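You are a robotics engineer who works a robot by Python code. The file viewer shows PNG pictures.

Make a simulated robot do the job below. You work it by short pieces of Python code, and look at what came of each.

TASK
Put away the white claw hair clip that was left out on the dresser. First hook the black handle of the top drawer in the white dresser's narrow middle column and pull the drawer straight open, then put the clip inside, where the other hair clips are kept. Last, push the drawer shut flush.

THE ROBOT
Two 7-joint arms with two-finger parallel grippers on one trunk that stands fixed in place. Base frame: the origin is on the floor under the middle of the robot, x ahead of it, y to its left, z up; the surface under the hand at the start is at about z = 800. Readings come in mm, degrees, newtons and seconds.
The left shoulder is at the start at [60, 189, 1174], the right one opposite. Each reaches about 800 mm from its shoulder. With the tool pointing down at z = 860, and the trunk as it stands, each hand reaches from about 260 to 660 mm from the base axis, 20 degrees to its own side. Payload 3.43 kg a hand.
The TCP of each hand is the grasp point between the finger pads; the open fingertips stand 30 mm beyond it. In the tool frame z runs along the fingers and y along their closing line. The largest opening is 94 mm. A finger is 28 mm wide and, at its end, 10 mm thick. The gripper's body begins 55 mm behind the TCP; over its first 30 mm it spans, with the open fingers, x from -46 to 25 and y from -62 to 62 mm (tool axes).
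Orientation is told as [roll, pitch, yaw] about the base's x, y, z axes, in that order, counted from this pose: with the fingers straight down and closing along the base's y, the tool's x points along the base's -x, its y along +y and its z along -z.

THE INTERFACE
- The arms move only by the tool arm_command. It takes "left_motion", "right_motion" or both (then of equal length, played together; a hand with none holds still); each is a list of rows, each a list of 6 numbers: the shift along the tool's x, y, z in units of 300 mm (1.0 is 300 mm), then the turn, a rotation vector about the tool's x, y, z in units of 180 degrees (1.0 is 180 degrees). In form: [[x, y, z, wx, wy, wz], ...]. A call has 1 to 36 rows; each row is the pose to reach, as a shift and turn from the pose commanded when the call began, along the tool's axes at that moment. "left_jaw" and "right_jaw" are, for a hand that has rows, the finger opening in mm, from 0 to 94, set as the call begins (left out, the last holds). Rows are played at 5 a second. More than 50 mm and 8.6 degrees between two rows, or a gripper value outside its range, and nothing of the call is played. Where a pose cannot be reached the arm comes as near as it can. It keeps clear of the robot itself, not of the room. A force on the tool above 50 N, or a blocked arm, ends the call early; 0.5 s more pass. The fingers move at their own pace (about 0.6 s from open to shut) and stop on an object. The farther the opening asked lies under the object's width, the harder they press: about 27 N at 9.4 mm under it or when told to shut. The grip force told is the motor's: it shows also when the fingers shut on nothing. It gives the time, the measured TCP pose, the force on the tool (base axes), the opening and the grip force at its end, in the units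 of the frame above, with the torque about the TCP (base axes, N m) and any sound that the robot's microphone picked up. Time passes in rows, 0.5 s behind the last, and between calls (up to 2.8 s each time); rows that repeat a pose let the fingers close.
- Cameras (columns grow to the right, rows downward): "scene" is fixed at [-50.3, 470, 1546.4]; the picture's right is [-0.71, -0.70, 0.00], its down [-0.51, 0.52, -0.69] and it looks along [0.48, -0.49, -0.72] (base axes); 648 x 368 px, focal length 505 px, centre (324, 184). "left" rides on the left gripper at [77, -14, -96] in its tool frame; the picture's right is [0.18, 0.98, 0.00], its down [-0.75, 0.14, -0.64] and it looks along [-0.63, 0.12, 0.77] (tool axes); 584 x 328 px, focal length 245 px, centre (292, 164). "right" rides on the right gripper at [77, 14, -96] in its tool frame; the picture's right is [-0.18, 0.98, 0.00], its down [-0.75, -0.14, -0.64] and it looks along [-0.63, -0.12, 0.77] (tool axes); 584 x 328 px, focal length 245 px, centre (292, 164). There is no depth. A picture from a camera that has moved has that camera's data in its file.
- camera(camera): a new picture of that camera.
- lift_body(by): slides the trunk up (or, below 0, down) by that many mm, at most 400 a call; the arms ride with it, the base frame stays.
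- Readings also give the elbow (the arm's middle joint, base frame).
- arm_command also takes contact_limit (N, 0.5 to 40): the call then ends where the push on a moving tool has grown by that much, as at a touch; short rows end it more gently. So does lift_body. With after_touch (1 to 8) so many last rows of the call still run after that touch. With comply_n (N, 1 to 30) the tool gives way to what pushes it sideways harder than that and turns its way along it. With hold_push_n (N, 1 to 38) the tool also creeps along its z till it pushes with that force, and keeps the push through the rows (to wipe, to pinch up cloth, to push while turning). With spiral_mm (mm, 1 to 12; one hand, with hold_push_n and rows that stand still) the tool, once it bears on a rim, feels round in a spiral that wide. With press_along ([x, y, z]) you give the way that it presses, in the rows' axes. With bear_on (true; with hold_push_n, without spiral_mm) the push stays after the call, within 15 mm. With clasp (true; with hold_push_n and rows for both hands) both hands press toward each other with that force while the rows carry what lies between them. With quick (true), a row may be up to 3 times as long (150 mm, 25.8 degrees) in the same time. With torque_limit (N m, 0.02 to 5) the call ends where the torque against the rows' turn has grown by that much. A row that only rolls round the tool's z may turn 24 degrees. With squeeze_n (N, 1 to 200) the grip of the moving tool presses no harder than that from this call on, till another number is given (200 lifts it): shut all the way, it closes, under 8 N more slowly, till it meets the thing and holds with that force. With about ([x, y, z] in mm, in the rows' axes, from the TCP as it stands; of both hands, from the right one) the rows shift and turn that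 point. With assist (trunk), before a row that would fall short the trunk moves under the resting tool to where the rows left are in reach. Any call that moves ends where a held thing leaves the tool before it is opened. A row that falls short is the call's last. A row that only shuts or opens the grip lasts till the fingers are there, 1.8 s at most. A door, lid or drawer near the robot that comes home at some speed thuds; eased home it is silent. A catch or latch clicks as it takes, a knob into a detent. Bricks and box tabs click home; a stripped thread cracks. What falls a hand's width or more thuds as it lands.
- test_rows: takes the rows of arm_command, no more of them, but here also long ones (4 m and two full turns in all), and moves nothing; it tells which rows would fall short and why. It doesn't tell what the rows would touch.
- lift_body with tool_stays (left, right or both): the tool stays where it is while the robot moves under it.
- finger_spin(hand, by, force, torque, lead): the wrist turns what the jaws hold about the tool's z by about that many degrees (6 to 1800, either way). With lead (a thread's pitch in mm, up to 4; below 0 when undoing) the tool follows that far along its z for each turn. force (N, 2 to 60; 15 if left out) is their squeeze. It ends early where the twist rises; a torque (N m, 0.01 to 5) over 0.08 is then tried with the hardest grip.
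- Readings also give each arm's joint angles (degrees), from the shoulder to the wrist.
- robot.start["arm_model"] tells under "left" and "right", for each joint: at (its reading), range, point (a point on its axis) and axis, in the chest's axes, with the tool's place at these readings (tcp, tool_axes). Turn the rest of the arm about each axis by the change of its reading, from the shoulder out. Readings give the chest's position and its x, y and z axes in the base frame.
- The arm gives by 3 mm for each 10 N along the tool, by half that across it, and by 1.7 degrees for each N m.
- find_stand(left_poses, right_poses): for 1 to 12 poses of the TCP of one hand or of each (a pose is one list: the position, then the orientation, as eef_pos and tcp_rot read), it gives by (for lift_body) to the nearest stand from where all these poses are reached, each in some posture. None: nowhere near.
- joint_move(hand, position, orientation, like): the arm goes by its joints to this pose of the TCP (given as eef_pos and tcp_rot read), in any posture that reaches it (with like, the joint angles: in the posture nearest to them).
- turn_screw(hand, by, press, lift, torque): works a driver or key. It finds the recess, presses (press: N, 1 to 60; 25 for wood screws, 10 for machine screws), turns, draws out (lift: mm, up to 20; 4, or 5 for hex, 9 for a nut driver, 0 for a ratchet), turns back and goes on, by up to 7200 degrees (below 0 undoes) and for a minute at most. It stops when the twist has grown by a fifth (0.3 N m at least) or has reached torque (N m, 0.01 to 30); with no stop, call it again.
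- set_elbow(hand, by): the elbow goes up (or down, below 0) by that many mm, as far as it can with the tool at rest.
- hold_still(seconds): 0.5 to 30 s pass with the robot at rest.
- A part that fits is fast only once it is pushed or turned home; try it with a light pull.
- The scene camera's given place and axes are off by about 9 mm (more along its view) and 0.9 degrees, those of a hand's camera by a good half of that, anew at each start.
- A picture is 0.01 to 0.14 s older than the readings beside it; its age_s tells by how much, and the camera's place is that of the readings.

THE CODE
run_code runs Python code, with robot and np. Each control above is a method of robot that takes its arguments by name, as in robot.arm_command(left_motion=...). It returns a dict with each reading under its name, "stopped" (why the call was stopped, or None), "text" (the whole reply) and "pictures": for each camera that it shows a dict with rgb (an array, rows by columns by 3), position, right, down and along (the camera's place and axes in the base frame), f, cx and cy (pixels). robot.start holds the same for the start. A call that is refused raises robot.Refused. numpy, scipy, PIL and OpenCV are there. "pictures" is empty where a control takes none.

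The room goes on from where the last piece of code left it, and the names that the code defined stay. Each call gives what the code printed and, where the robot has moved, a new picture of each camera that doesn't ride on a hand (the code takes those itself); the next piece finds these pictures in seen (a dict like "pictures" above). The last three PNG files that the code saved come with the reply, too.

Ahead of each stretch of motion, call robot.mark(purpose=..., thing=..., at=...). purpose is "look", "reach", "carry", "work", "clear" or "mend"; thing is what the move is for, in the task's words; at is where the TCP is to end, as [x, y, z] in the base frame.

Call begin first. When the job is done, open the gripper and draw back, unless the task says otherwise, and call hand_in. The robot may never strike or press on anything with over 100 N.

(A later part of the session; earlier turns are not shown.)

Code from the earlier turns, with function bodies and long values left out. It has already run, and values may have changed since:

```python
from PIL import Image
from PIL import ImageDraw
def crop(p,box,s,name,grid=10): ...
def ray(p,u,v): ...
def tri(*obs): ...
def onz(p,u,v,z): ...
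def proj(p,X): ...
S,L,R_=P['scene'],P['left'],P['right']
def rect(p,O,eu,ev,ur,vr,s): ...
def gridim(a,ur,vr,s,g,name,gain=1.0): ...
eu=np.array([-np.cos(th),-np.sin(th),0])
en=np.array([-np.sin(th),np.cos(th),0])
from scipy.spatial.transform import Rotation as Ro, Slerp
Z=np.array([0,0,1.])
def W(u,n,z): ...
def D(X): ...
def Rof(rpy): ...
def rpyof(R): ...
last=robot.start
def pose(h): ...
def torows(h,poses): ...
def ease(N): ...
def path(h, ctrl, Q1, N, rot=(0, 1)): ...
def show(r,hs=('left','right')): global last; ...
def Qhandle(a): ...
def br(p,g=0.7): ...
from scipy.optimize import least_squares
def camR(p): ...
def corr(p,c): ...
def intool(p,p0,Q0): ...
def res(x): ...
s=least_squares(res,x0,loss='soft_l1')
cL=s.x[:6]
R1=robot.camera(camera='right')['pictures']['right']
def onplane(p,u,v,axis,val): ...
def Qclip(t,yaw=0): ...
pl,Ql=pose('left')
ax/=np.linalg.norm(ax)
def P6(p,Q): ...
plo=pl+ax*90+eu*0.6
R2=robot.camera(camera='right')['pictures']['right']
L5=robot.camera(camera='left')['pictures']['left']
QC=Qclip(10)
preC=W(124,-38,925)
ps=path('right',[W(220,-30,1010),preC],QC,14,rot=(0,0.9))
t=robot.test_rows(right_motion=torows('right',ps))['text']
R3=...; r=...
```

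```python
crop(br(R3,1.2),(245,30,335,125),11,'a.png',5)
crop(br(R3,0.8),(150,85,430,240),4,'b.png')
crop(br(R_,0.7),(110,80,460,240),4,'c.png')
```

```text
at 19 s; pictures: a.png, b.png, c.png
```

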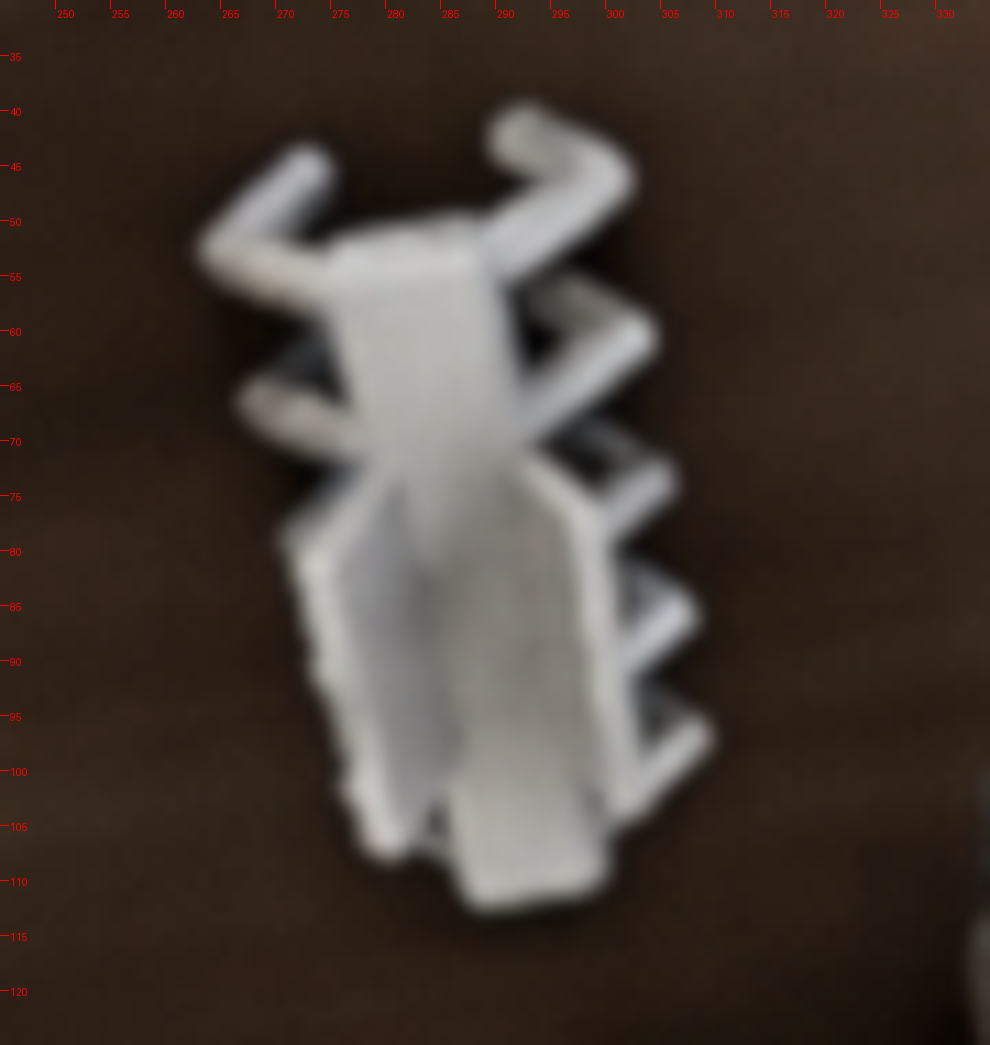

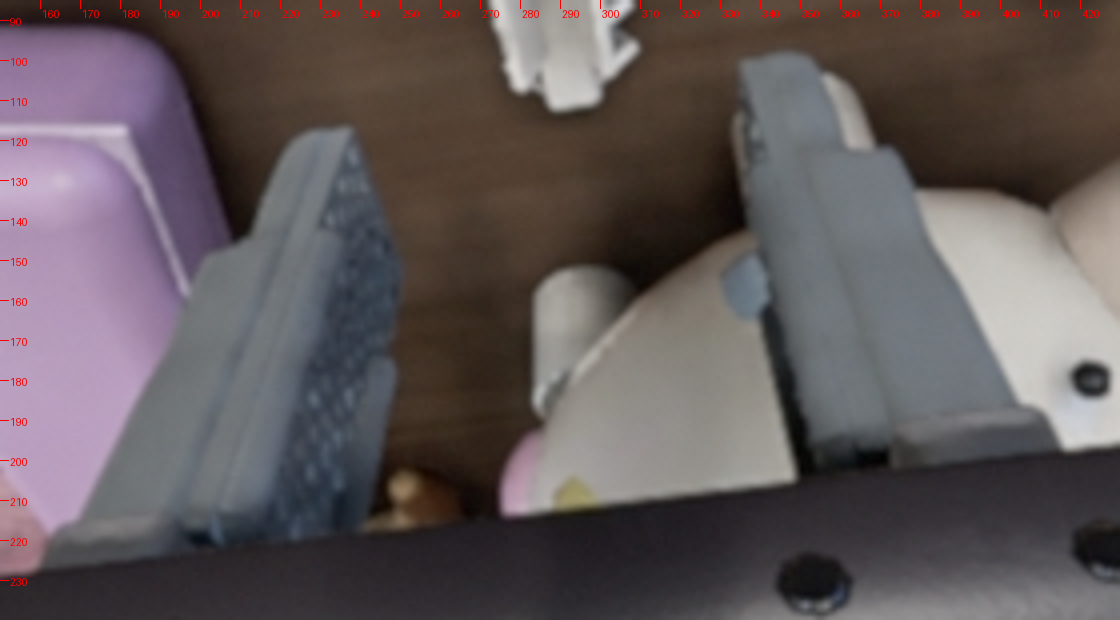

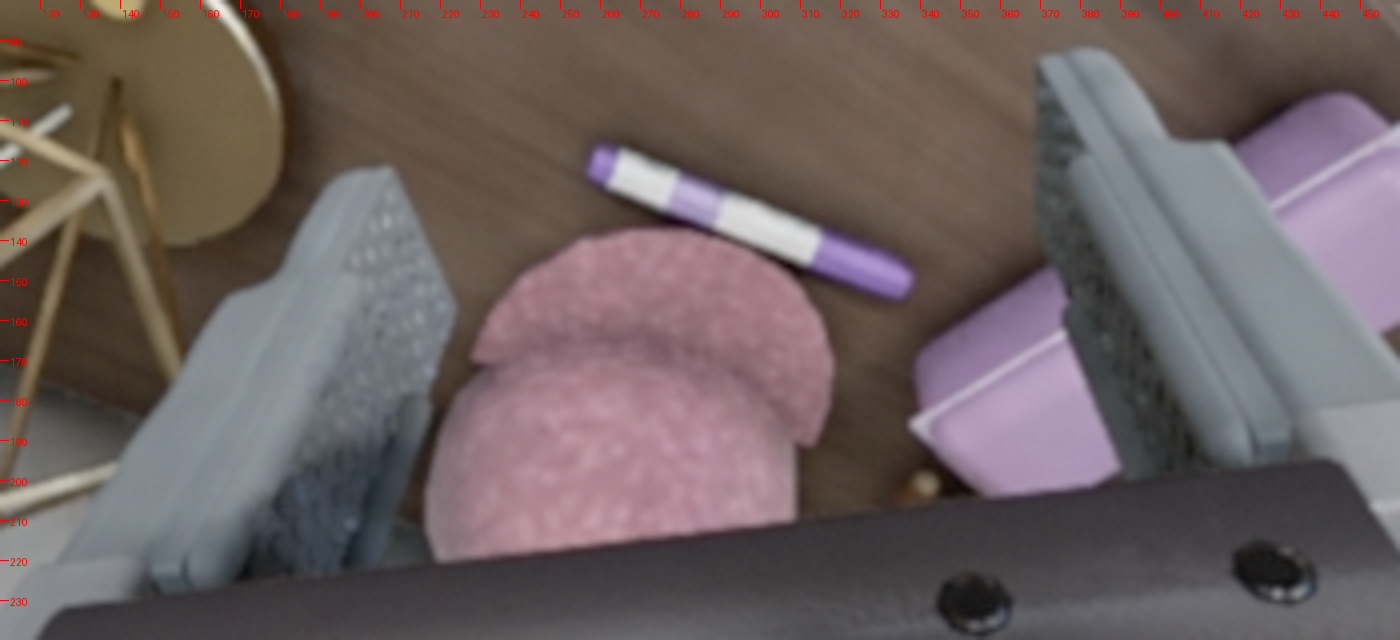

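```python
TR=intool(R3,*pose('right'))
fingR={'tip':[(94,(207.5,121.3),(369.3,94.3)),(56.2,(237.7,116.5),(335,100))],
'step':[(94,(166.5,154),(416.5,115.3)),(56.2,(200.7,148.5),(373.3,121.5))],
's1':[(0,(131,254.3),(428.5,222.5))],'s2':[(0,(191,248),(353.6,230.5))]}
fl=s.x[6:].copy()
MR={'toothR':((507,142.5),(273,44.5)),'polish':((563.5,207),(467,73)),'blue':((501,210),(336.5,156.5)),'boxc':((461.5,110.5),(91.5,115.7)),'boxc2':((481,144.5),(181.5,116.5)),'pen':((257,120.5),(79,210)),'lampknob':((139,77.5),(6,235)),
'spineF':((521.5,153),(282,54.5)),'spineB':((486,175),(293.5,111.5)),'wingLF':((519.5,166),(299,77)),'wingLB':((503,177.5),(302.5,104.5))}
def resR(x):
    c=x[:6];T=corr(TR,c);out=list(c[:3]/3)+list(c[3:]/0.4)+list((x[6:]-fl)/1.0)
    for i,(k,v) in enumerate(fingR.items()):
        f=x[6+3*i:9+3*i]
        for w,a,b in v:
            out+=list((proj(T,[f[0],-f[1]-w/2,f[2]])-a)/0.6)+list((proj(T,[f[0],f[1]+w/2,f[2]])-b)/0.6)
    f=x[6:9];out.append((f[2]-30)/1.)
    out+=list((proj(T,[-f[0],-f[1]-47,f[2]])-(224,156))/1.5)
    A,B=corr(R_,c),corr(R3,c)
    for k,(a,b) in MR.items():
        X,_=tri((A,*a),(B,*b));out+=list((proj(A,X)-a)/1.5)+list((proj(B,X)-b)/1.5)
    return np.array(out)
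s2=least_squares(resR,np.r_[np.zeros(6),fl],loss='soft_l1');cR=s2.x[:6]
print(np.round(s2.x,2).tolist(),s2.cost)
A,B=corr(R_,cR),corr(R3,cR)
for k,(a,b) in MR.items():
    x,e=tri((A,*a),(B,*b));print(k,D(x),e)
LL=corr(L,cL)
print('toothR',D(tri((A,507,142.5),(LL,21,38.5))[0]),'polish',D(tri((A,563.5,207),(LL,79,130.5))[0]))
for z in (800,810,815):
    print(z,[onplane(B,*q,2,z) for q in [(273,44.5),(292,41),(263,52.5),(302.8,46),(310,96.7)]])
print('ear',D(tri((S,279.5,71),(A,556,260))[0]),'eye',D(tri((LL,17,150.5),(B,422.5,179.5))[0]))
for z in (625,640):
    print(z,[onplane(corr(R2,cR),*q,2,z) for q in [(511,103),(533,119),(558,79),(578,96),(540,79)]])
```

```text
[0.1, 0.47, -4.29, 0.04, 0.2, -0.08, 13.13, 0.4, 29.32, 13.47, 14.4, 0.31, 24.2, 38.71, -63.73, 24.18, 21.24, -63.72] 3.226192389318594
toothR [132.4 -31.7 802.5] [0.0, 0.0]
polish [  5.4 -46.1 865.2] [0.5, 0.5]
blue [  92.6 -105.3  870.7] [0.4, 0.4]
boxc [285.1 -41.  845.9] [0.0, 0.0]
boxc2 [214.7 -55.5 846.5] [0.2, 0.2]
pen [ 482.7 -217.9  809.5] [1.0, 1.0]
lampknob [ 634.9 -242.2  821.7] [0.1, 0.1]
spineF [124.6 -29.9 826.6] [0.1, 0.1]
spineB [124.9 -84.6 826.5] [0.3, 0.3]
wingLF [114.5 -44.4 836.8] [0.4, 0.4]
wingLB [115.  -70.1 838.8] [0.7, 0.7]
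toothR [130.9 -31.1 800.7] polish [  4.4 -45.2 863.5]
800 [array([132.6, -32.8, 800. ]), array([116.5, -32.9, 800. ]), array([142.6, -37.7, 800. ]), array([108.2, -38.7, 800. ]), array([108.1, -89.9, 800. ])]
810 [array([131.5, -28.5, 810. ]), array([116.1, -28.7, 810. ]), array([141. , -33.3, 810. ]), array([108.2, -34.2, 810. ]), array([108.1, -82.9, 810. ])]
815 [array([130.9, -26.4, 815. ]), array([115.9, -26.6, 815. ]), array([140.2, -31. , 815. ]), array([108.2, -31.9, 815. ]), array([108.1, -79.4, 815. ])]
ear [ 62.  -97.7 950.6] eye [  35.2 -102.3  904.6]
625 [array([  4.1,  34.6, 625. ]), array([-79.6,  43.8, 625. ]), array([-20.6, 116.6, 625. ]), array([-99. , 125.5, 625. ]), array([ 10.3,  95.3, 625. ])]
640 [array([ 20.2,  32.2, 640. ]), array([-61. ,  41.2, 640. ]), array([ -3.7, 111.8, 640. ]), array([-79.8, 120.4, 640. ]), array([ 26.2,  91.2, 640. ])]
at 19 s; pictures: none, as the robot has not moved
```

```python
QC=Qclip(13)
gc=W(124.7,-55.5,806.3)-QC[:,2]*30
print(D(gc))
robot.mark(purpose='reach',thing='white claw hair clip',at=list(map(float,gc)))
r=robot.arm_command(right_motion=torows('right',path('right',[gc],QC,8)))
show(r,['right'])
R4=robot.camera(camera='right')['pictures']['right']
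crop(br(R4,0.8),(0,0,584,328),2,'a.png',50)
```

```text
[124.7 -48.8 835.5]
t 20.9 stopped None
right D [126.4 -49.  834.7] pos [560.3, -109.0, 834.7] rot [-0.2, -12.6, -45.3] F(u,n,z) [0.6 0.1 0.5] T [0.0, -0.02, -0.01] w 56.2 0.0 q [-13.6, 59.4, 24.4, 61.4, -22.3, 30.2, 77.8]
at 21 s; pictures: scene, a.png
```

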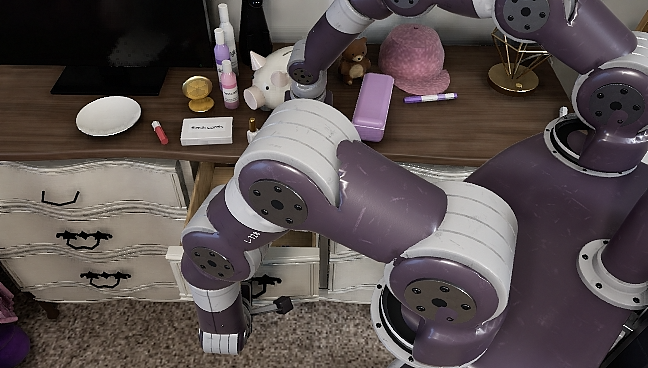

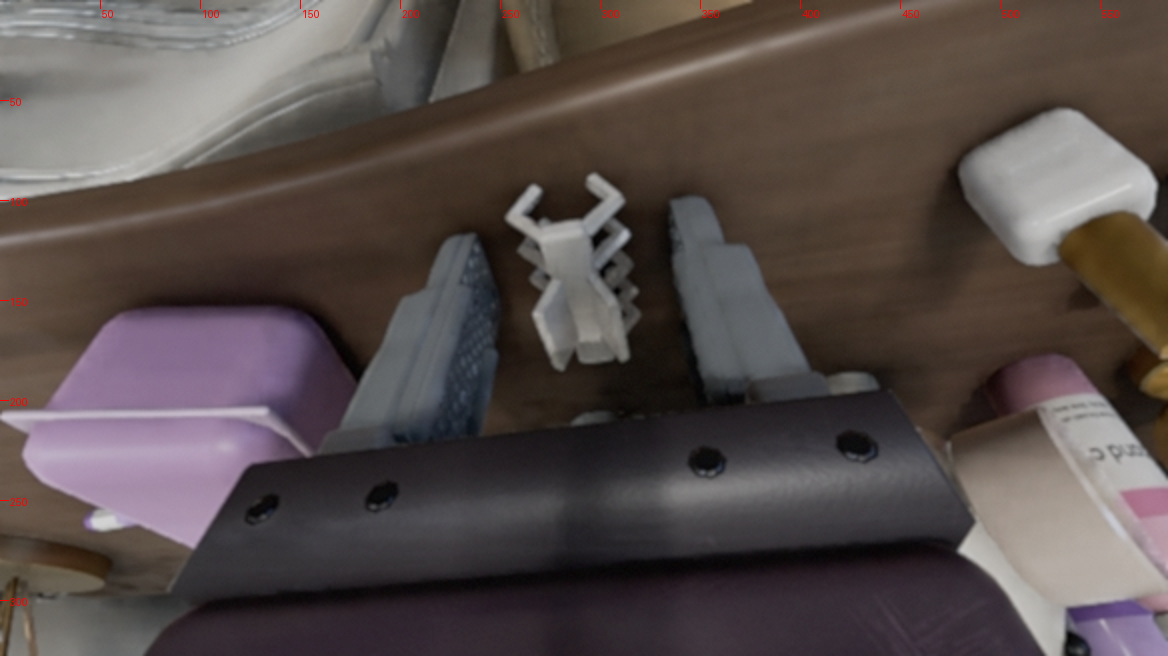

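```python
r=robot.arm_command(right_motion=[[0]*6],right_jaw=0,squeeze_n=12)
show(r,['right'])
pickTCP,pickQ=pose('right')
R5=robot.camera(camera='right')['pictures']['right']
crop(br(R5,0.8),(180,60,400,230),4,'b.png',20)
if 22<r['right_width']<40:
    hov=W(70,105,845)
    ps=path('right',[W(126,-40,885),W(95,50,875),hov],QC,11)
    t=robot.test_rows(right_motion=torows('right',ps))['text'];print(t)
    if 'every row' in t:
        robot.mark(purpose='carry',thing='white claw hair clip into the top drawer',at=list(map(float,W(70,55,658))))
        r=robot.arm_command(right_motion=torows('right',ps))
        show(r)
        R6=robot.camera(camera='right')['pictures']['right']
        crop(br(R6,0.7),(0,0,584,328),2,'a.png',50)
```

```text
t 22.8 stopped None
right D [126.5 -49.4 834.7] pos [560.5, -109.4, 834.7] rot [-0.1, -12.9, -45.3] F(u,n,z) [ 0.6  0.1 -0.8] T [0.02, -0.03, -0.01] w 30.7 9.4 q [-13.6, 59.3, 24.6, 61.4, -22.6, 29.9, 78.1]
every row is in reach
t 25.5 stopped None
left D [  3.8 270.8 680.2] pos [420.8, 203.8, 680.2] rot [-45.1, 0.4, 45.4] F(u,n,z) [ 4.7 -2.6  5.4] T [-0.09, 0.22, 0.35] w 9.8 26.6 q [24.4, 68.6, 66.9, 41.6, 107.9, 44.1, -85.7]
right D [ 69.6 105.2 845.3] pos [491.4, 40.2, 845.3] rot [-0.1, -12.9, -45.3] F(u,n,z) [ 0.2 -0.2  0.1] T [0.01, 0.01, -0.02] w 30.7 9.7 q [-33.3, 55.8, 27.2, 62.5, -23.0, 34.2, 97.7]
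at 25 s; pictures: scene, b.png, a.png
```

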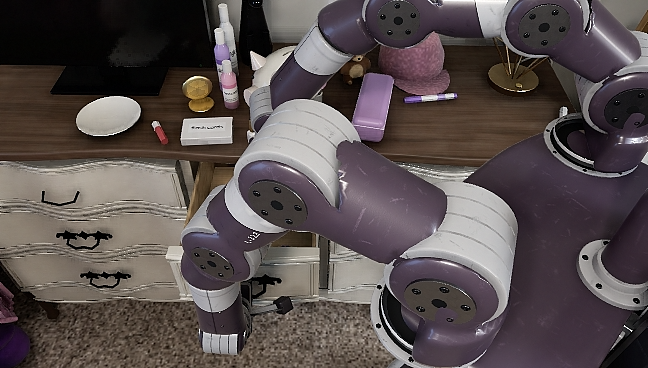

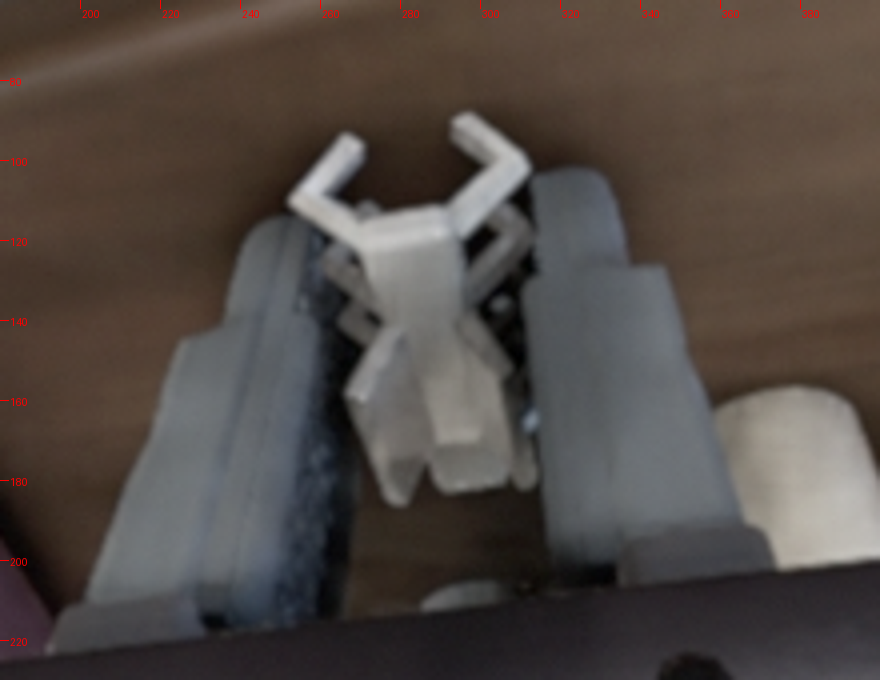

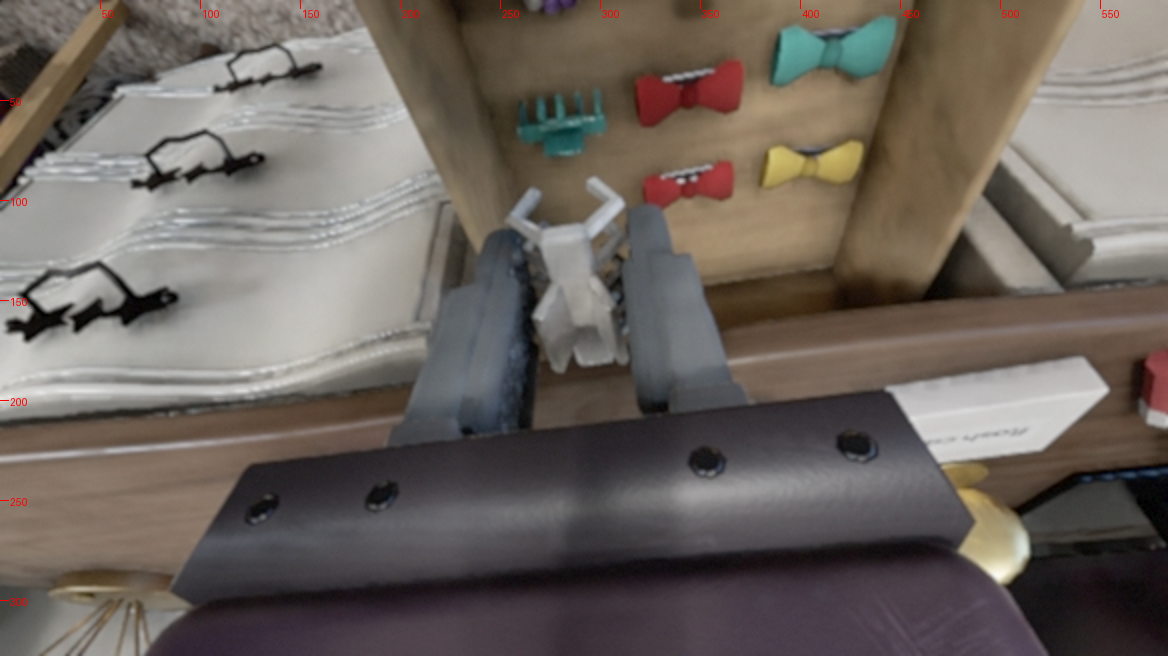

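```python
C6=corr(R6,cR);C2r=corr(R2,cR);C1r=corr(R1,cR)
print('red',D(tri((C6,344.5,47),(C2r,511,103))[0]),'teal',D(tri((C6,417,25.5),(C2r,532.5,119.5))[0]))
a=rect(C6,W(0,0,630),eu,en,(-170,190),(-220,220),2)
gridim(a,(-170,190),(-220,220),2,20,'a.png',1.4)
a=rect(C2r,W(0,0,630),eu,en,(-170,190),(-220,220),2)
b=rect(C1r,W(0,-90,630),eu,en,(-170,190),(-220,220),2)
gridim(np.hstack([a,b]),(-170,550),(-220,220),2,20,'b.png',1.7)
crop(br(R6,0.7),(160,0,560,190),3,'c.png',20)
for z in (615,622,630):
    print(z,[onplane(C6,*q,2,z) for q in [(229,20),(250,90),(446,60),(418,134),(360,143)]],[onplane(C2r,*q,2,z) for q in [(548,120),(564,110)]])
for z in (715,725,735):
    print(z,[onplane(C6,*q,2,z) for q in [(178,0),(236,122),(540,0),(464,148)]],[onplane(C2r,*q,2,z) for q in [(489,106),(584,32),(562,165),(584,154)]])
```

```text
red [  4.2  35.7 623.7] teal [-82.4  43.7 621.9]
615 [array([136.8,  92.2, 615. ]), array([143.2,  -5.1, 615. ]), array([-134.5,  -14.7,  615. ]), array([-129.1, -161.7,  615. ]), array([ -23.3, -162.7,  615. ])] [array([-124.4,   64.5,  615. ]), array([-125.6,   97. ,  615. ])]
622 [array([135. ,  94.7, 622. ]), array([141.2,  -0.4, 622. ]), array([-130.3,   -9.7,  622. ]), array([-125. , -153.5,  622. ]), array([ -21.5, -154.4,  622. ])] [array([-115.2,   63. ,  622. ]), array([-116.4,   95.1,  622. ])]
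630 [array([132.8,  97.6, 630. ]), array([138.9,   5. , 630. ]), array([-125.4,   -4.1,  630. ]), array([-120.2, -144.1,  630. ]), array([ -19.5, -145. ,  630. ])] [array([-104.8,   61.3,  630. ]), array([-106. ,   92.9,  630. ])]
715 [array([141.6, 148.6, 715. ]), array([143.5,  24.5, 715. ]), array([-131.7,   94.4,  715. ]), array([-139.3,  -87.2,  715. ])] [array([127.9,  -5.2, 715. ]), array([130.1, 140.8, 715. ]), array([-145.1,   11.6,  715. ]), array([-148.6,   51. ,  715. ])]
725 [array([137.5, 151.2, 725. ]), array([139.2,  33. , 725. ]), array([-122.8,   99.6,  725. ]), array([-130.1,  -73.4,  725. ])] [array([138. ,  -6.1, 725. ]), array([140.2, 136.4, 725. ]), array([-128.3,   10.3,  725. ]), array([-131.8,   48.7,  725. ])]
735 [array([133.3, 153.8, 735. ]), array([135. ,  41.6, 735. ]), array([-114. ,  104.9,  735. ]), array([-120.9,  -59.5,  735. ])] [array([148.1,  -7. , 735. ]), array([150.2, 131.9, 735. ]), array([-111.6,    8.9,  735. ]), array([-114.9,   46.4,  735. ])]
at 25 s; pictures: a.png, b.png, c.png
```

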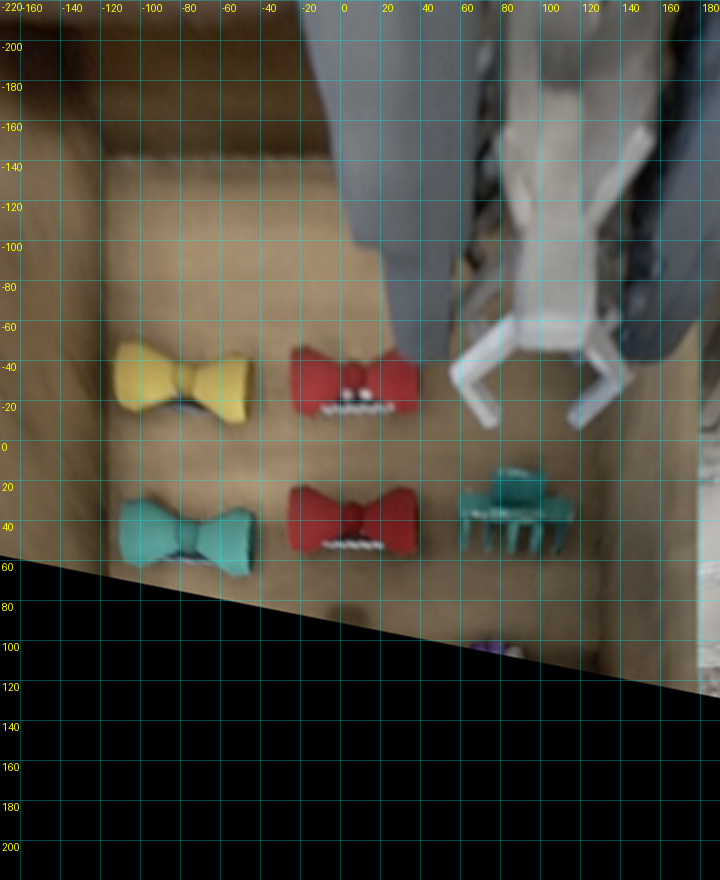

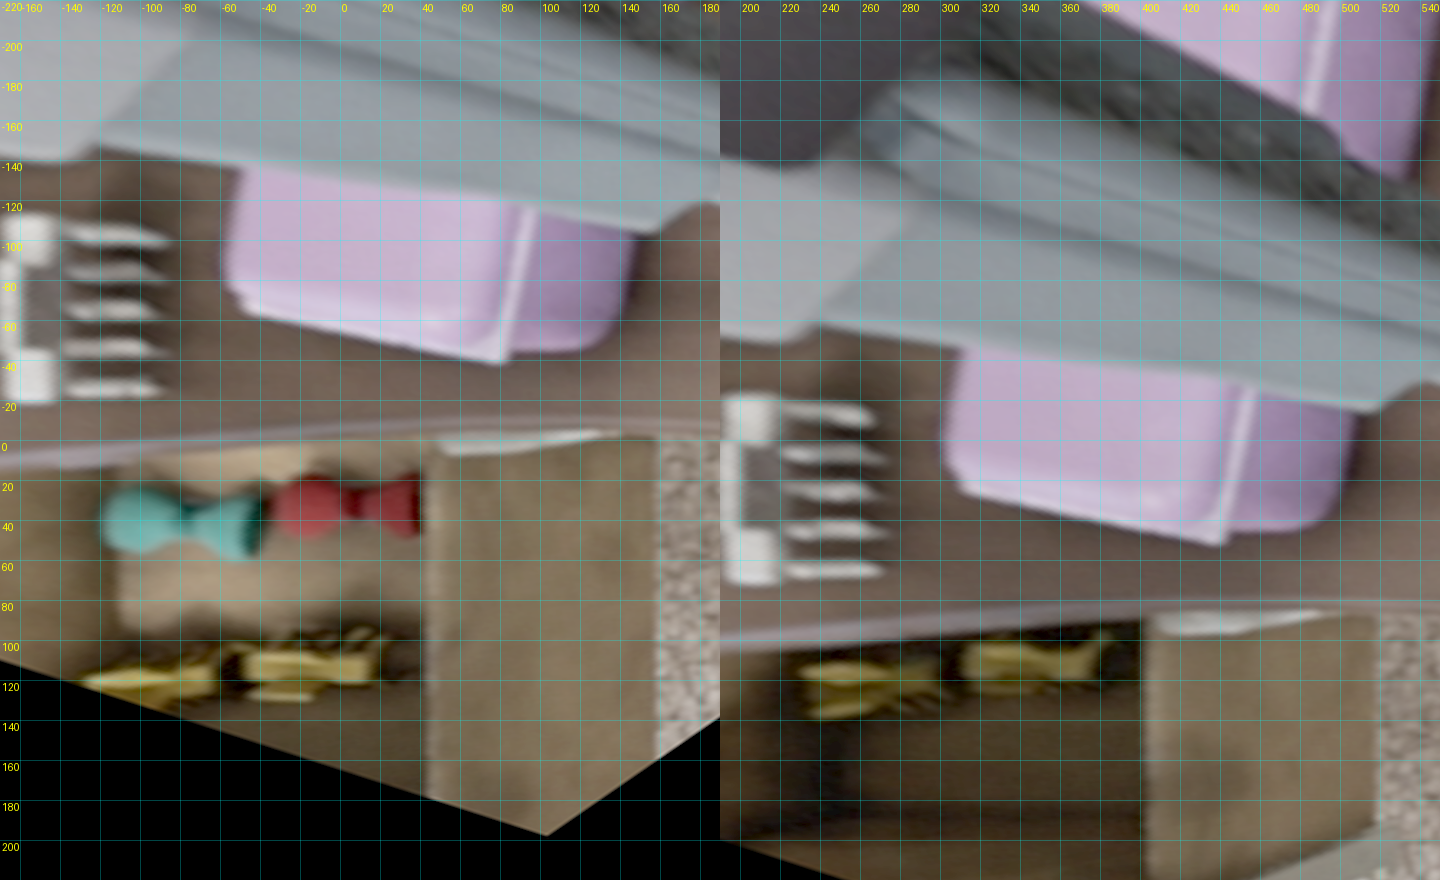

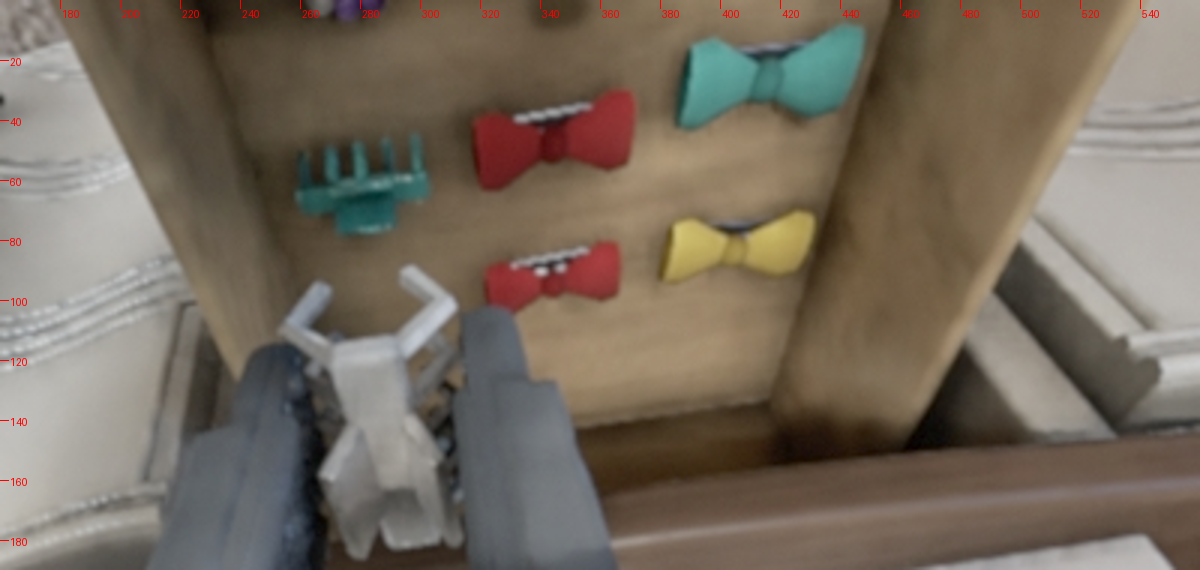

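```python
T=corr(TR,cR)
for a,b in [((123,231),(446,196)),((87,294),(487,261))]:
    q=least_squares(lambda f:np.r_[proj(T,[f[0],-f[1],f[2]])-a,proj(T,f)-b],[25,50,-60]);print(q.x,q.cost)
p0=np.array(robot.start['left_eef_pos']);Q0=Rof(robot.start['left_tcp_rot'])
box=(50,0,220,200);sc=5
im=Image.fromarray(br(S)['rgb']).crop(box).resize(((box[2]-box[0])*sc,(box[3]-box[1])*sc),Image.BICUBIC);d=ImageDraw.Draw(im)
def ln(Ps,col):
    d.line([tuple((proj(S,p0+Q0@np.array(q))-box[:2])*sc) for q in Ps],fill=col)
for z in(-55,-85): ln([(-46,-50,z),(25,-50,z),(25,50,z),(-46,50,z),(-46,-50,z)],'red')
for z in(-110,-135,-170,-205): ln([(40*np.cos(a),40*np.sin(a),z) for a in np.linspace(0,6.29,30)],'lime')
for z in(-85,-120): ln([(62,-30,z),(102,-30,z),(102,2,z),(62,2,z),(62,-30,z)],'cyan')
for y in(-47,47): ln([(-13,y,30),(13,y,30)],'yellow')
im.save('a.png')
pl,Ql=pose('left')
print(robot.test_rows(left_motion=torows('left',[(pl+ax*55,Ql)]))['text'])
print(robot.find_stand(left_poses=[P6(pl+ax*55,Ql)]*2,right_poses=[P6(W(73,60,700),QC),P6(W(73,45,648),QC)])['text'])
print([onplane(corr(R4,cR),*q,2,795) for q in [(200,53),(260,34),(320,15),(370,1)]])
print([onplane(C6,*q,2,778) for q in [(190,195),(365,164),(450,152)]])
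```

```text
[ 23.3  46.7 -55.2] 2.6180233630677208
[ 22.6  46.7 -73.1] 1.012723587206442
every row is in reach
by: -300.0
[array([162.2,  -5.6, 795. ]), array([130.2,  -2.6, 795. ]), array([101.4,   0. , 795. ]), array([ 79.3,   1.3, 795. ])]
[array([207.8, -16.8, 778. ]), array([ 11.2,  -3.6, 778. ]), array([-69.7,  -3.3, 778. ])]
at 25 s; pictures: scene, a.png
```

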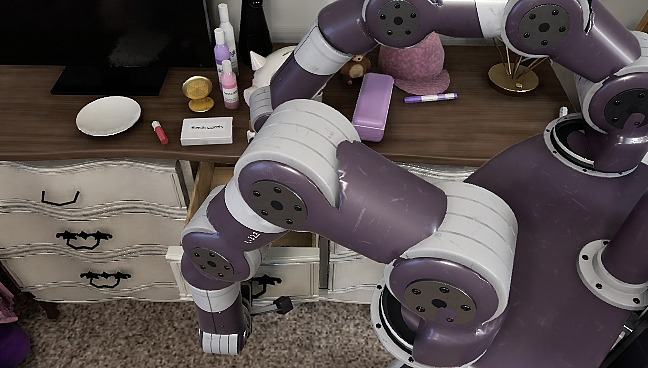

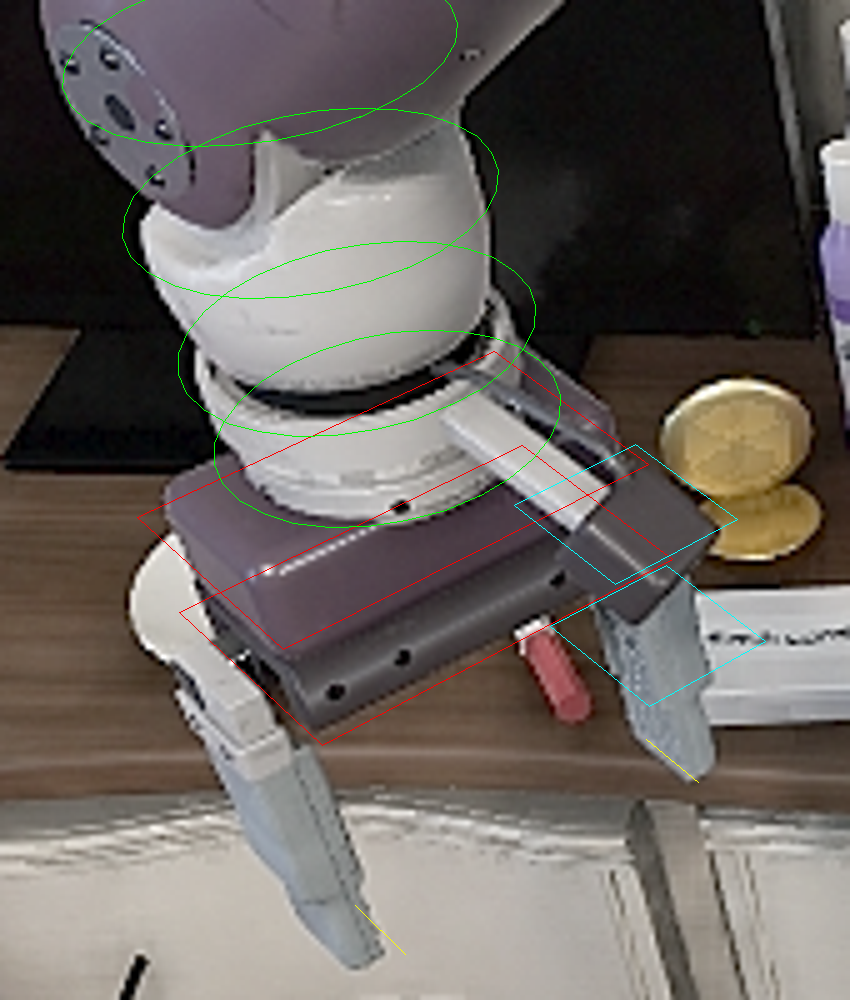

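```python
AM=robot.start['arm_model']
def fk(h,q):
    m=AM[h];Rm=np.eye(3);t=np.zeros(3);J=[]
    for i in range(7):
        a=np.array(m['axis'][i]);a/=np.linalg.norm(a);p=np.array(m['point'][i])
        J.append(Rm@p+t)
        Ri=Ro.from_rotvec(a*np.radians(q[i]-m['at'][i])).as_matrix()
        t=t+Rm@(p-Ri@p);Rm=Rm@Ri
    return Rm@np.array(m['tcp'])+t,Rm@np.array(m['tool_axes']).T,np.array(J)
def ik(h,p,Q,dz,q0):
    c=np.array([2.5,0,1174+dz]);rg=np.array(AM[h]['range'])
    def f(q):
        a,B,_=fk(h,q);return np.r_[a+c-p,200*Ro.from_matrix(B@Q.T).as_rotvec(),0.02*(q-q0)]
    s=least_squares(f,np.clip(q0,rg[:,0]+.1,rg[:,1]-.1),bounds=(rg[:,0],rg[:,1]))
    return s.x,round(float(np.linalg.norm(s.fun[:6])),1),fk(h,s.x)[2]+c
ql=np.array(last['left_joint angles']);qr=np.array(last['right_joint angles'])
for dz in (0,-100,-150,-200,-250,-300):
    q,e,J=ik('left',pl+ax*50,Ql,dz,ql);print(dz,'L',q,e,D(J[3]),D(J[5]))
    for p in (W(73,90,845),W(73,60,720),W(73,42,648)):
        q,e,J=ik('right',p,QC,dz,qr);print('   R',p[2],q,e,D(J[3]),D(J[5]))
print(robot.find_stand(right_poses=[P6(W(73,60,700),QC),P6(W(73,45,648),QC)])['text'])
print(robot.find_stand(right_poses=[P6(W(73,45,648),QC)])['text'])
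```

```text
0 L [ 34.6  68.2  67.8  43.7 100.1  45.  -89. ] 0.0 [  39.7  472.9 1095.2] [  4.1 466.  824.9]
   R 845.0 [-31.4  56.2  26.9  62.2 -23.1  33.7  95.6] 0.0 [ 250.2  179.2 1247.6] [  73.1  136.1 1044.7]
   R 720.0 [-28.   83.1  19.3  44.  -23.8  32.   93.1] 0.0 [ 243.8  158.6 1125.8] [ 73.1 106.2 919.7]
   R 648.0 [-26.  111.6   0.3  26.  -19.5  39.5  85.7] 0.1 [ 269.   155.9 1025. ] [ 73.1  88.2 847.8]
-100 L [ 34.6  41.3  73.8  64.9 100.3  45.  -89.3] 0.0 [  38.6  472.8 1095.3] [  4.  466.  824.9]
   R 845.0 [-31.4  42.7  24.8  70.  -19.3  41.1  90.9] 0.0 [ 275.8  185.4 1220.5] [  73.1  136.2 1044.7]
   R 720.0 [-28.   62.2  25.1  57.8 -23.   33.2  92.1] 0.0 [ 248.2  160.  1121.7] [ 73.1 106.2 919.7]
   R 648.0 [-26.   77.9  20.4  47.1 -23.2  32.5  90.4] 0.0 [ 245.2  147.8 1050.7] [ 73.1  88.2 847.7]
-150 L [ 34.5  30.5  71.5  76.8  99.2  44.8 -87.7] 0.0 [  43.9  473.7 1094.6] [  4.  466.  824.9]
   R 845.0 [-31.4  37.5  22.7  71.8 -17.5  46.3  88.3] 0.0 [ 291.2  189.1 1199.7] [  73.1  136.2 1044.7]
   R 720.0 [-28.   54.2  25.3  62.9 -21.5  35.8  90.3] 0.0 [ 257.4  162.8 1112.6] [ 73.1 106.2 919.7]
   R 648.0 [-25.9  67.5  23.3  53.9 -22.8  33.1  89.9] 0.0 [ 247.4  148.6 1048.6] [ 73.1  88.2 847.7]
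-200 L [ 34.5  21.4  66.8  88.3  96.9  44.5 -84.5] 0.0 [  54.6  475.7 1092.7] [  4.  466.  824.9]
   R 845.0 [-31.4  33.5  20.   72.1 -15.9  52.5  85.9] 0.0 [ 306.6  192.8 1173.8] [  73.1  136.2 1044.7]
   R 720.0 [-27.9  47.4  24.4  66.6 -19.7  39.4  88. ] 0.0 [ 269.5  166.6 1099. ] [ 73.1 106.2 919.7]
   R 648.0 [-25.9  58.8  24.3  59.5 -21.6  35.1  88.5] 0.0 [ 254.4  151.  1041.5] [ 73.1  88.2 847.7]
-250 L [ 34.5  13.8  60.4  98.5  93.   44.2 -79. ] 0.0 [  72.   478.9 1088.7] [  4.  466.  824.9]
   R 845.0 [-31.3  43.7 -11.8  90.  -15.3  55.   84.6] 4.2 [ 319.3  195.7 1156.2] [  78.1  136.8 1043.3]
   R 720.0 [-27.9  41.7  22.8  69.  -17.9  44.1  85.6] 0.0 [ 283.6  170.9 1080.6] [ 73.1 106.2 919.7]
   R 648.0 [-25.9  51.5  24.   63.8 -20.   38.2  86.5] 0.0 [ 264.8  154.6 1029.9] [ 73.1  88.2 847.7]
-300 L [ 34.5   7.2  53.1 106.8  87.3  44.2 -71. ] 0.0 [  96.9  483.6 1080.7] [  4.  466.  824.9]
   R 845.0 [-31.   37.5 -12.2  92.1 -14.9  55.   83.2] 20.6 [ 345.9  201.2 1129.5] [  97.2  139.4 1036.1]
   R 720.0 [-27.9  37.1  20.5  70.  -16.3  49.7  83.2] 0.0 [ 298.2  175.4 1057.2] [ 73.1 106.2 919.7]
   R 648.0 [-25.9  45.3  22.8  66.7 -18.3  42.4  84.2] 0.0 [ 277.6  159.  1013.6] [ 73.1  88.2 847.7]
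by: -300.0
by: -300.0
at 25 s; pictures: scene
```

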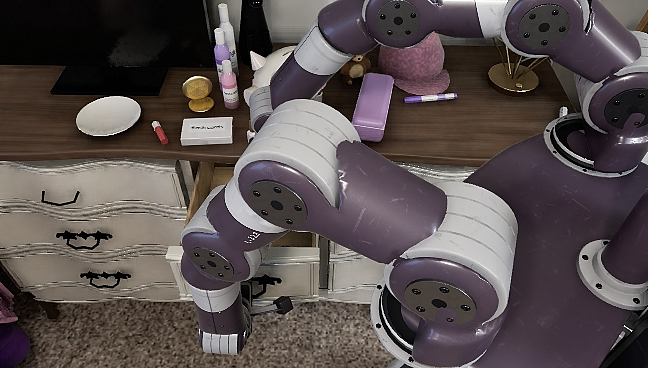

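```python
for dz in (0,60,100,130,160,200):
    ps=[(W(73,90,845+(dz if dz<100 else 0)),QC),(W(73,60,720+dz),QC),(W(73,50,680+dz),QC),(W(73,42,645+dz),QC),(W(73,60,720+dz),QC),(W(73,85,830+dz),QC),(W(150,60,900+dz),QC)]
    lp=[(pl+ax*50+Z*dz,Ql)]*len(ps)
    print(dz,robot.test_rows(right_motion=torows('right',ps),left_motion=torows('left',lp))['text'])
```

```text
0 right hand would fall short: row 4 (row 4: the arm would meet the robot's body; short by 4.0 mm and 0.0 degrees; another posture of the arm reaches the last pose; with assist the robot looks for a place from which the rows are in reach)
60 every row is in reach
100 every row is in reach
130 every row is in reach
160 every row is in reach
200 every row is in reach
at 25 s; pictures: scene
```

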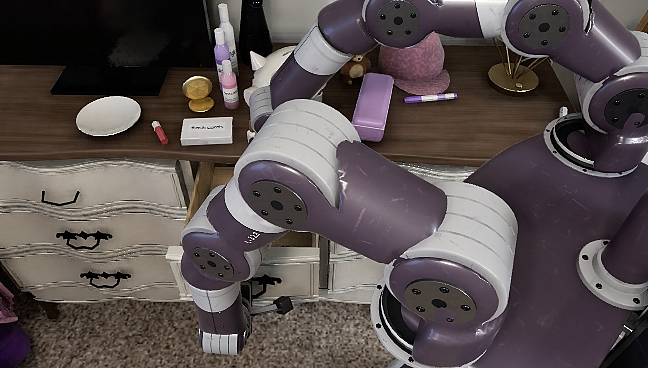

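```python
pl,Ql=pose('left')
plo=pl+ax*50+eu*0.7+Z*0.8
robot.mark(purpose='work',thing='top drawer of the middle column, pull it open',at=list(map(float,plo)))
ps=[(pl+(plo-pl)*k/11,Ql) for k in range(1,12)]
r=robot.arm_command(left_motion=torows('left',ps),contact_limit=8)
show(r)
R7=robot.camera(camera='right')['pictures']['right']
crop(br(R7,0.7),(0,0,584,328),2,'a.png',50)
a=rect(corr(R7,cR),W(0,0,623),eu,en,(-170,190),(-220,220),2)
gridim(a,(-170,190),(-220,220),2,20,'b.png',1.4)
```

```text
t 27.8 stopped stopped in row 9 (left hand): the force on the tool changed by as much as was asked; the commanded pose now lies on the row's line, as far along as the tool got
left D [  4.5 300.4 680.2] pos [399.4, 224.3, 680.2] rot [-44.8, 0.7, 45.2] F(u,n,z) [ 3.9 -1.8  0.8] T [-0.16, 0.25, 0.22] w 9.8 26.8 q [30.4, 67.7, 67.9, 43.1, 103.0, 44.6, -87.5]
right D [ 69.9 105.6 844. ] pos [490.9, 40.2, 844.0] rot [-0.1, -12.9, -45.3] F(u,n,z) [ 0.1  0.4 -0.6] T [0.02, 0.04, 0.04] w 30.7 9.9 q [-33.3, 55.9, 27.1, 62.4, -23.0, 34.2, 97.7]
at 28 s; pictures: scene, a.png, b.png
```

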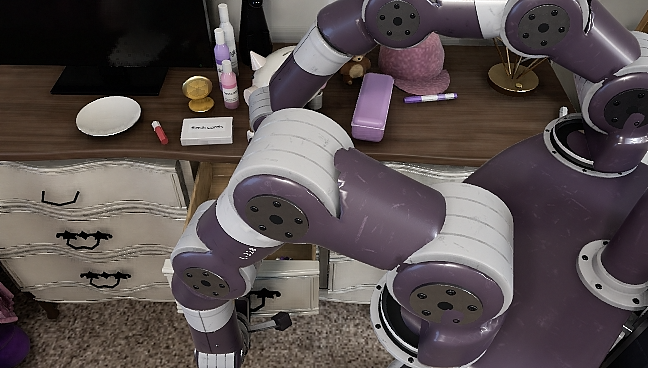

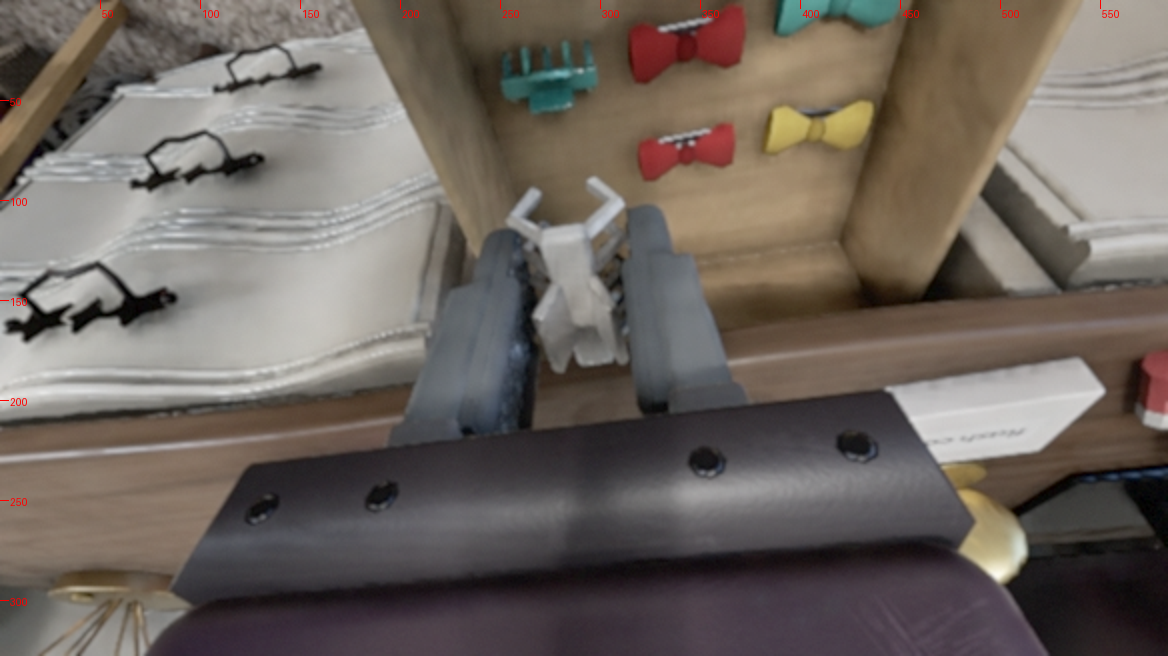

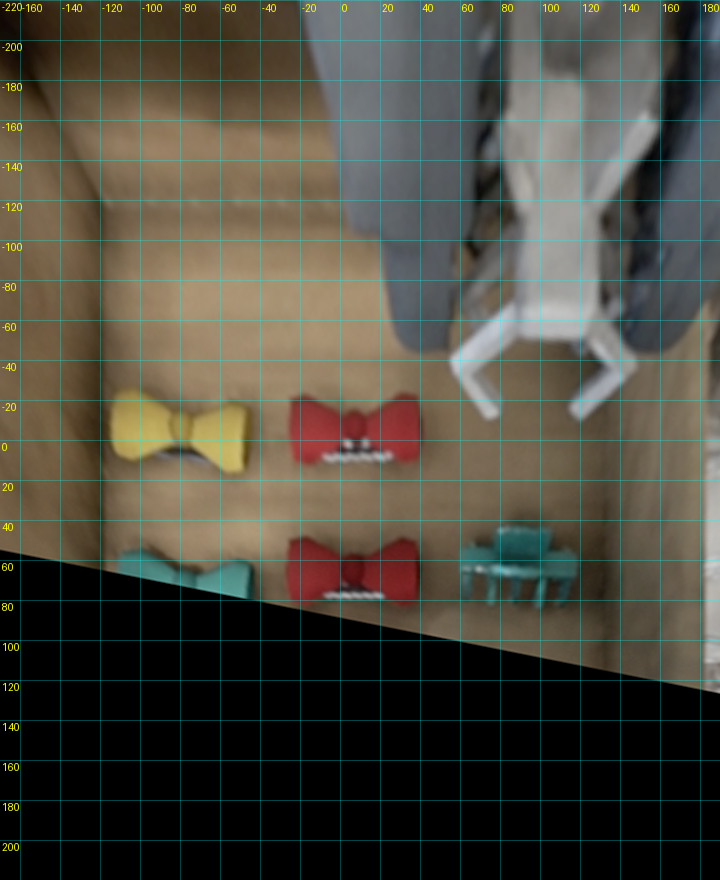

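```python
QP=Qclip(18)
def tipTCP(u,n,z,Q=QP): return W(u,n,z)-Q[:,2]*30
robot.mark(purpose='carry',thing='white claw hair clip into the top drawer',at=list(map(float,tipTCP(74,19,622))))
r=robot.lift_body(by=-70,tool_stays='left')
show(r);print(r['chest position'])
if r['stopped'] is None:
    ps=path('right',[tipTCP(74,42,715),tipTCP(74,26,662)],QP,9,rot=(0,0.6))
    t=robot.test_rows(right_motion=torows('right',ps+[(tipTCP(74,19,612),QP)]))['text'];print(t)
    if 'every row' in t:
        r=robot.arm_command(right_motion=torows('right',ps))
        show(r)
R8=robot.camera(camera='right')['pictures']['right']
crop(br(R8,0.7),(0,0,584,328),2,'a.png',50)
a=rect(corr(R8,cR),W(0,0,623),eu,en,(-170,190),(-220,220),2)
gridim(a,(-170,190),(-220,220),2,20,'b.png',1.4)
```

```text
t 30.0 stopped None
left D [  4.5 300.4 680.3] pos [399.4, 224.3, 680.3] rot [-44.6, 0.6, 45.1] F(u,n,z) [2.7 0.8 0. ] T [-0.15, 0.29, 0.09] w 9.8 26.3 q [30.3, 63.7, 69.6, 45.5, 103.2, 44.4, -87.6]
right D [ 69.7 106.1 815.9] pos [490.7, 40.8, 815.9] rot [-0.1, -12.9, -45.3] F(u,n,z) [0.5 0.4 0. ] T [0.02, 0.03, 0.01] w 30.7 9.3 q [-33.3, 57.0, 30.3, 58.2, -23.0, 34.1, 97.8]
[2.4, 0.6, 1160.6]
every row is in reach
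t 32.2 stopped None
left D [  4.5 300.4 680.3] pos [399.4, 224.3, 680.3] rot [-44.5, 0.9, 45.2] F(u,n,z) [ 1.3 -1.3  1.1] T [0.09, 0.06, 0.08] w 9.8 27.3 q [30.2, 63.7, 69.5, 45.6, 103.1, 44.2, -87.3]
right D [ 73.4  35.4 691.4] pos [538.1, -11.9, 691.4] rot [0.0, -18.1, -45.2] F(u,n,z) [-0.6  0.7 -0.3] T [-0.01, 0.04, 0.01] w 30.7 10.4 q [-27.1, 86.9, 21.7, 35.8, -31.9, 34.0, 98.8]
at 32 s; pictures: scene, a.png, b.png
```

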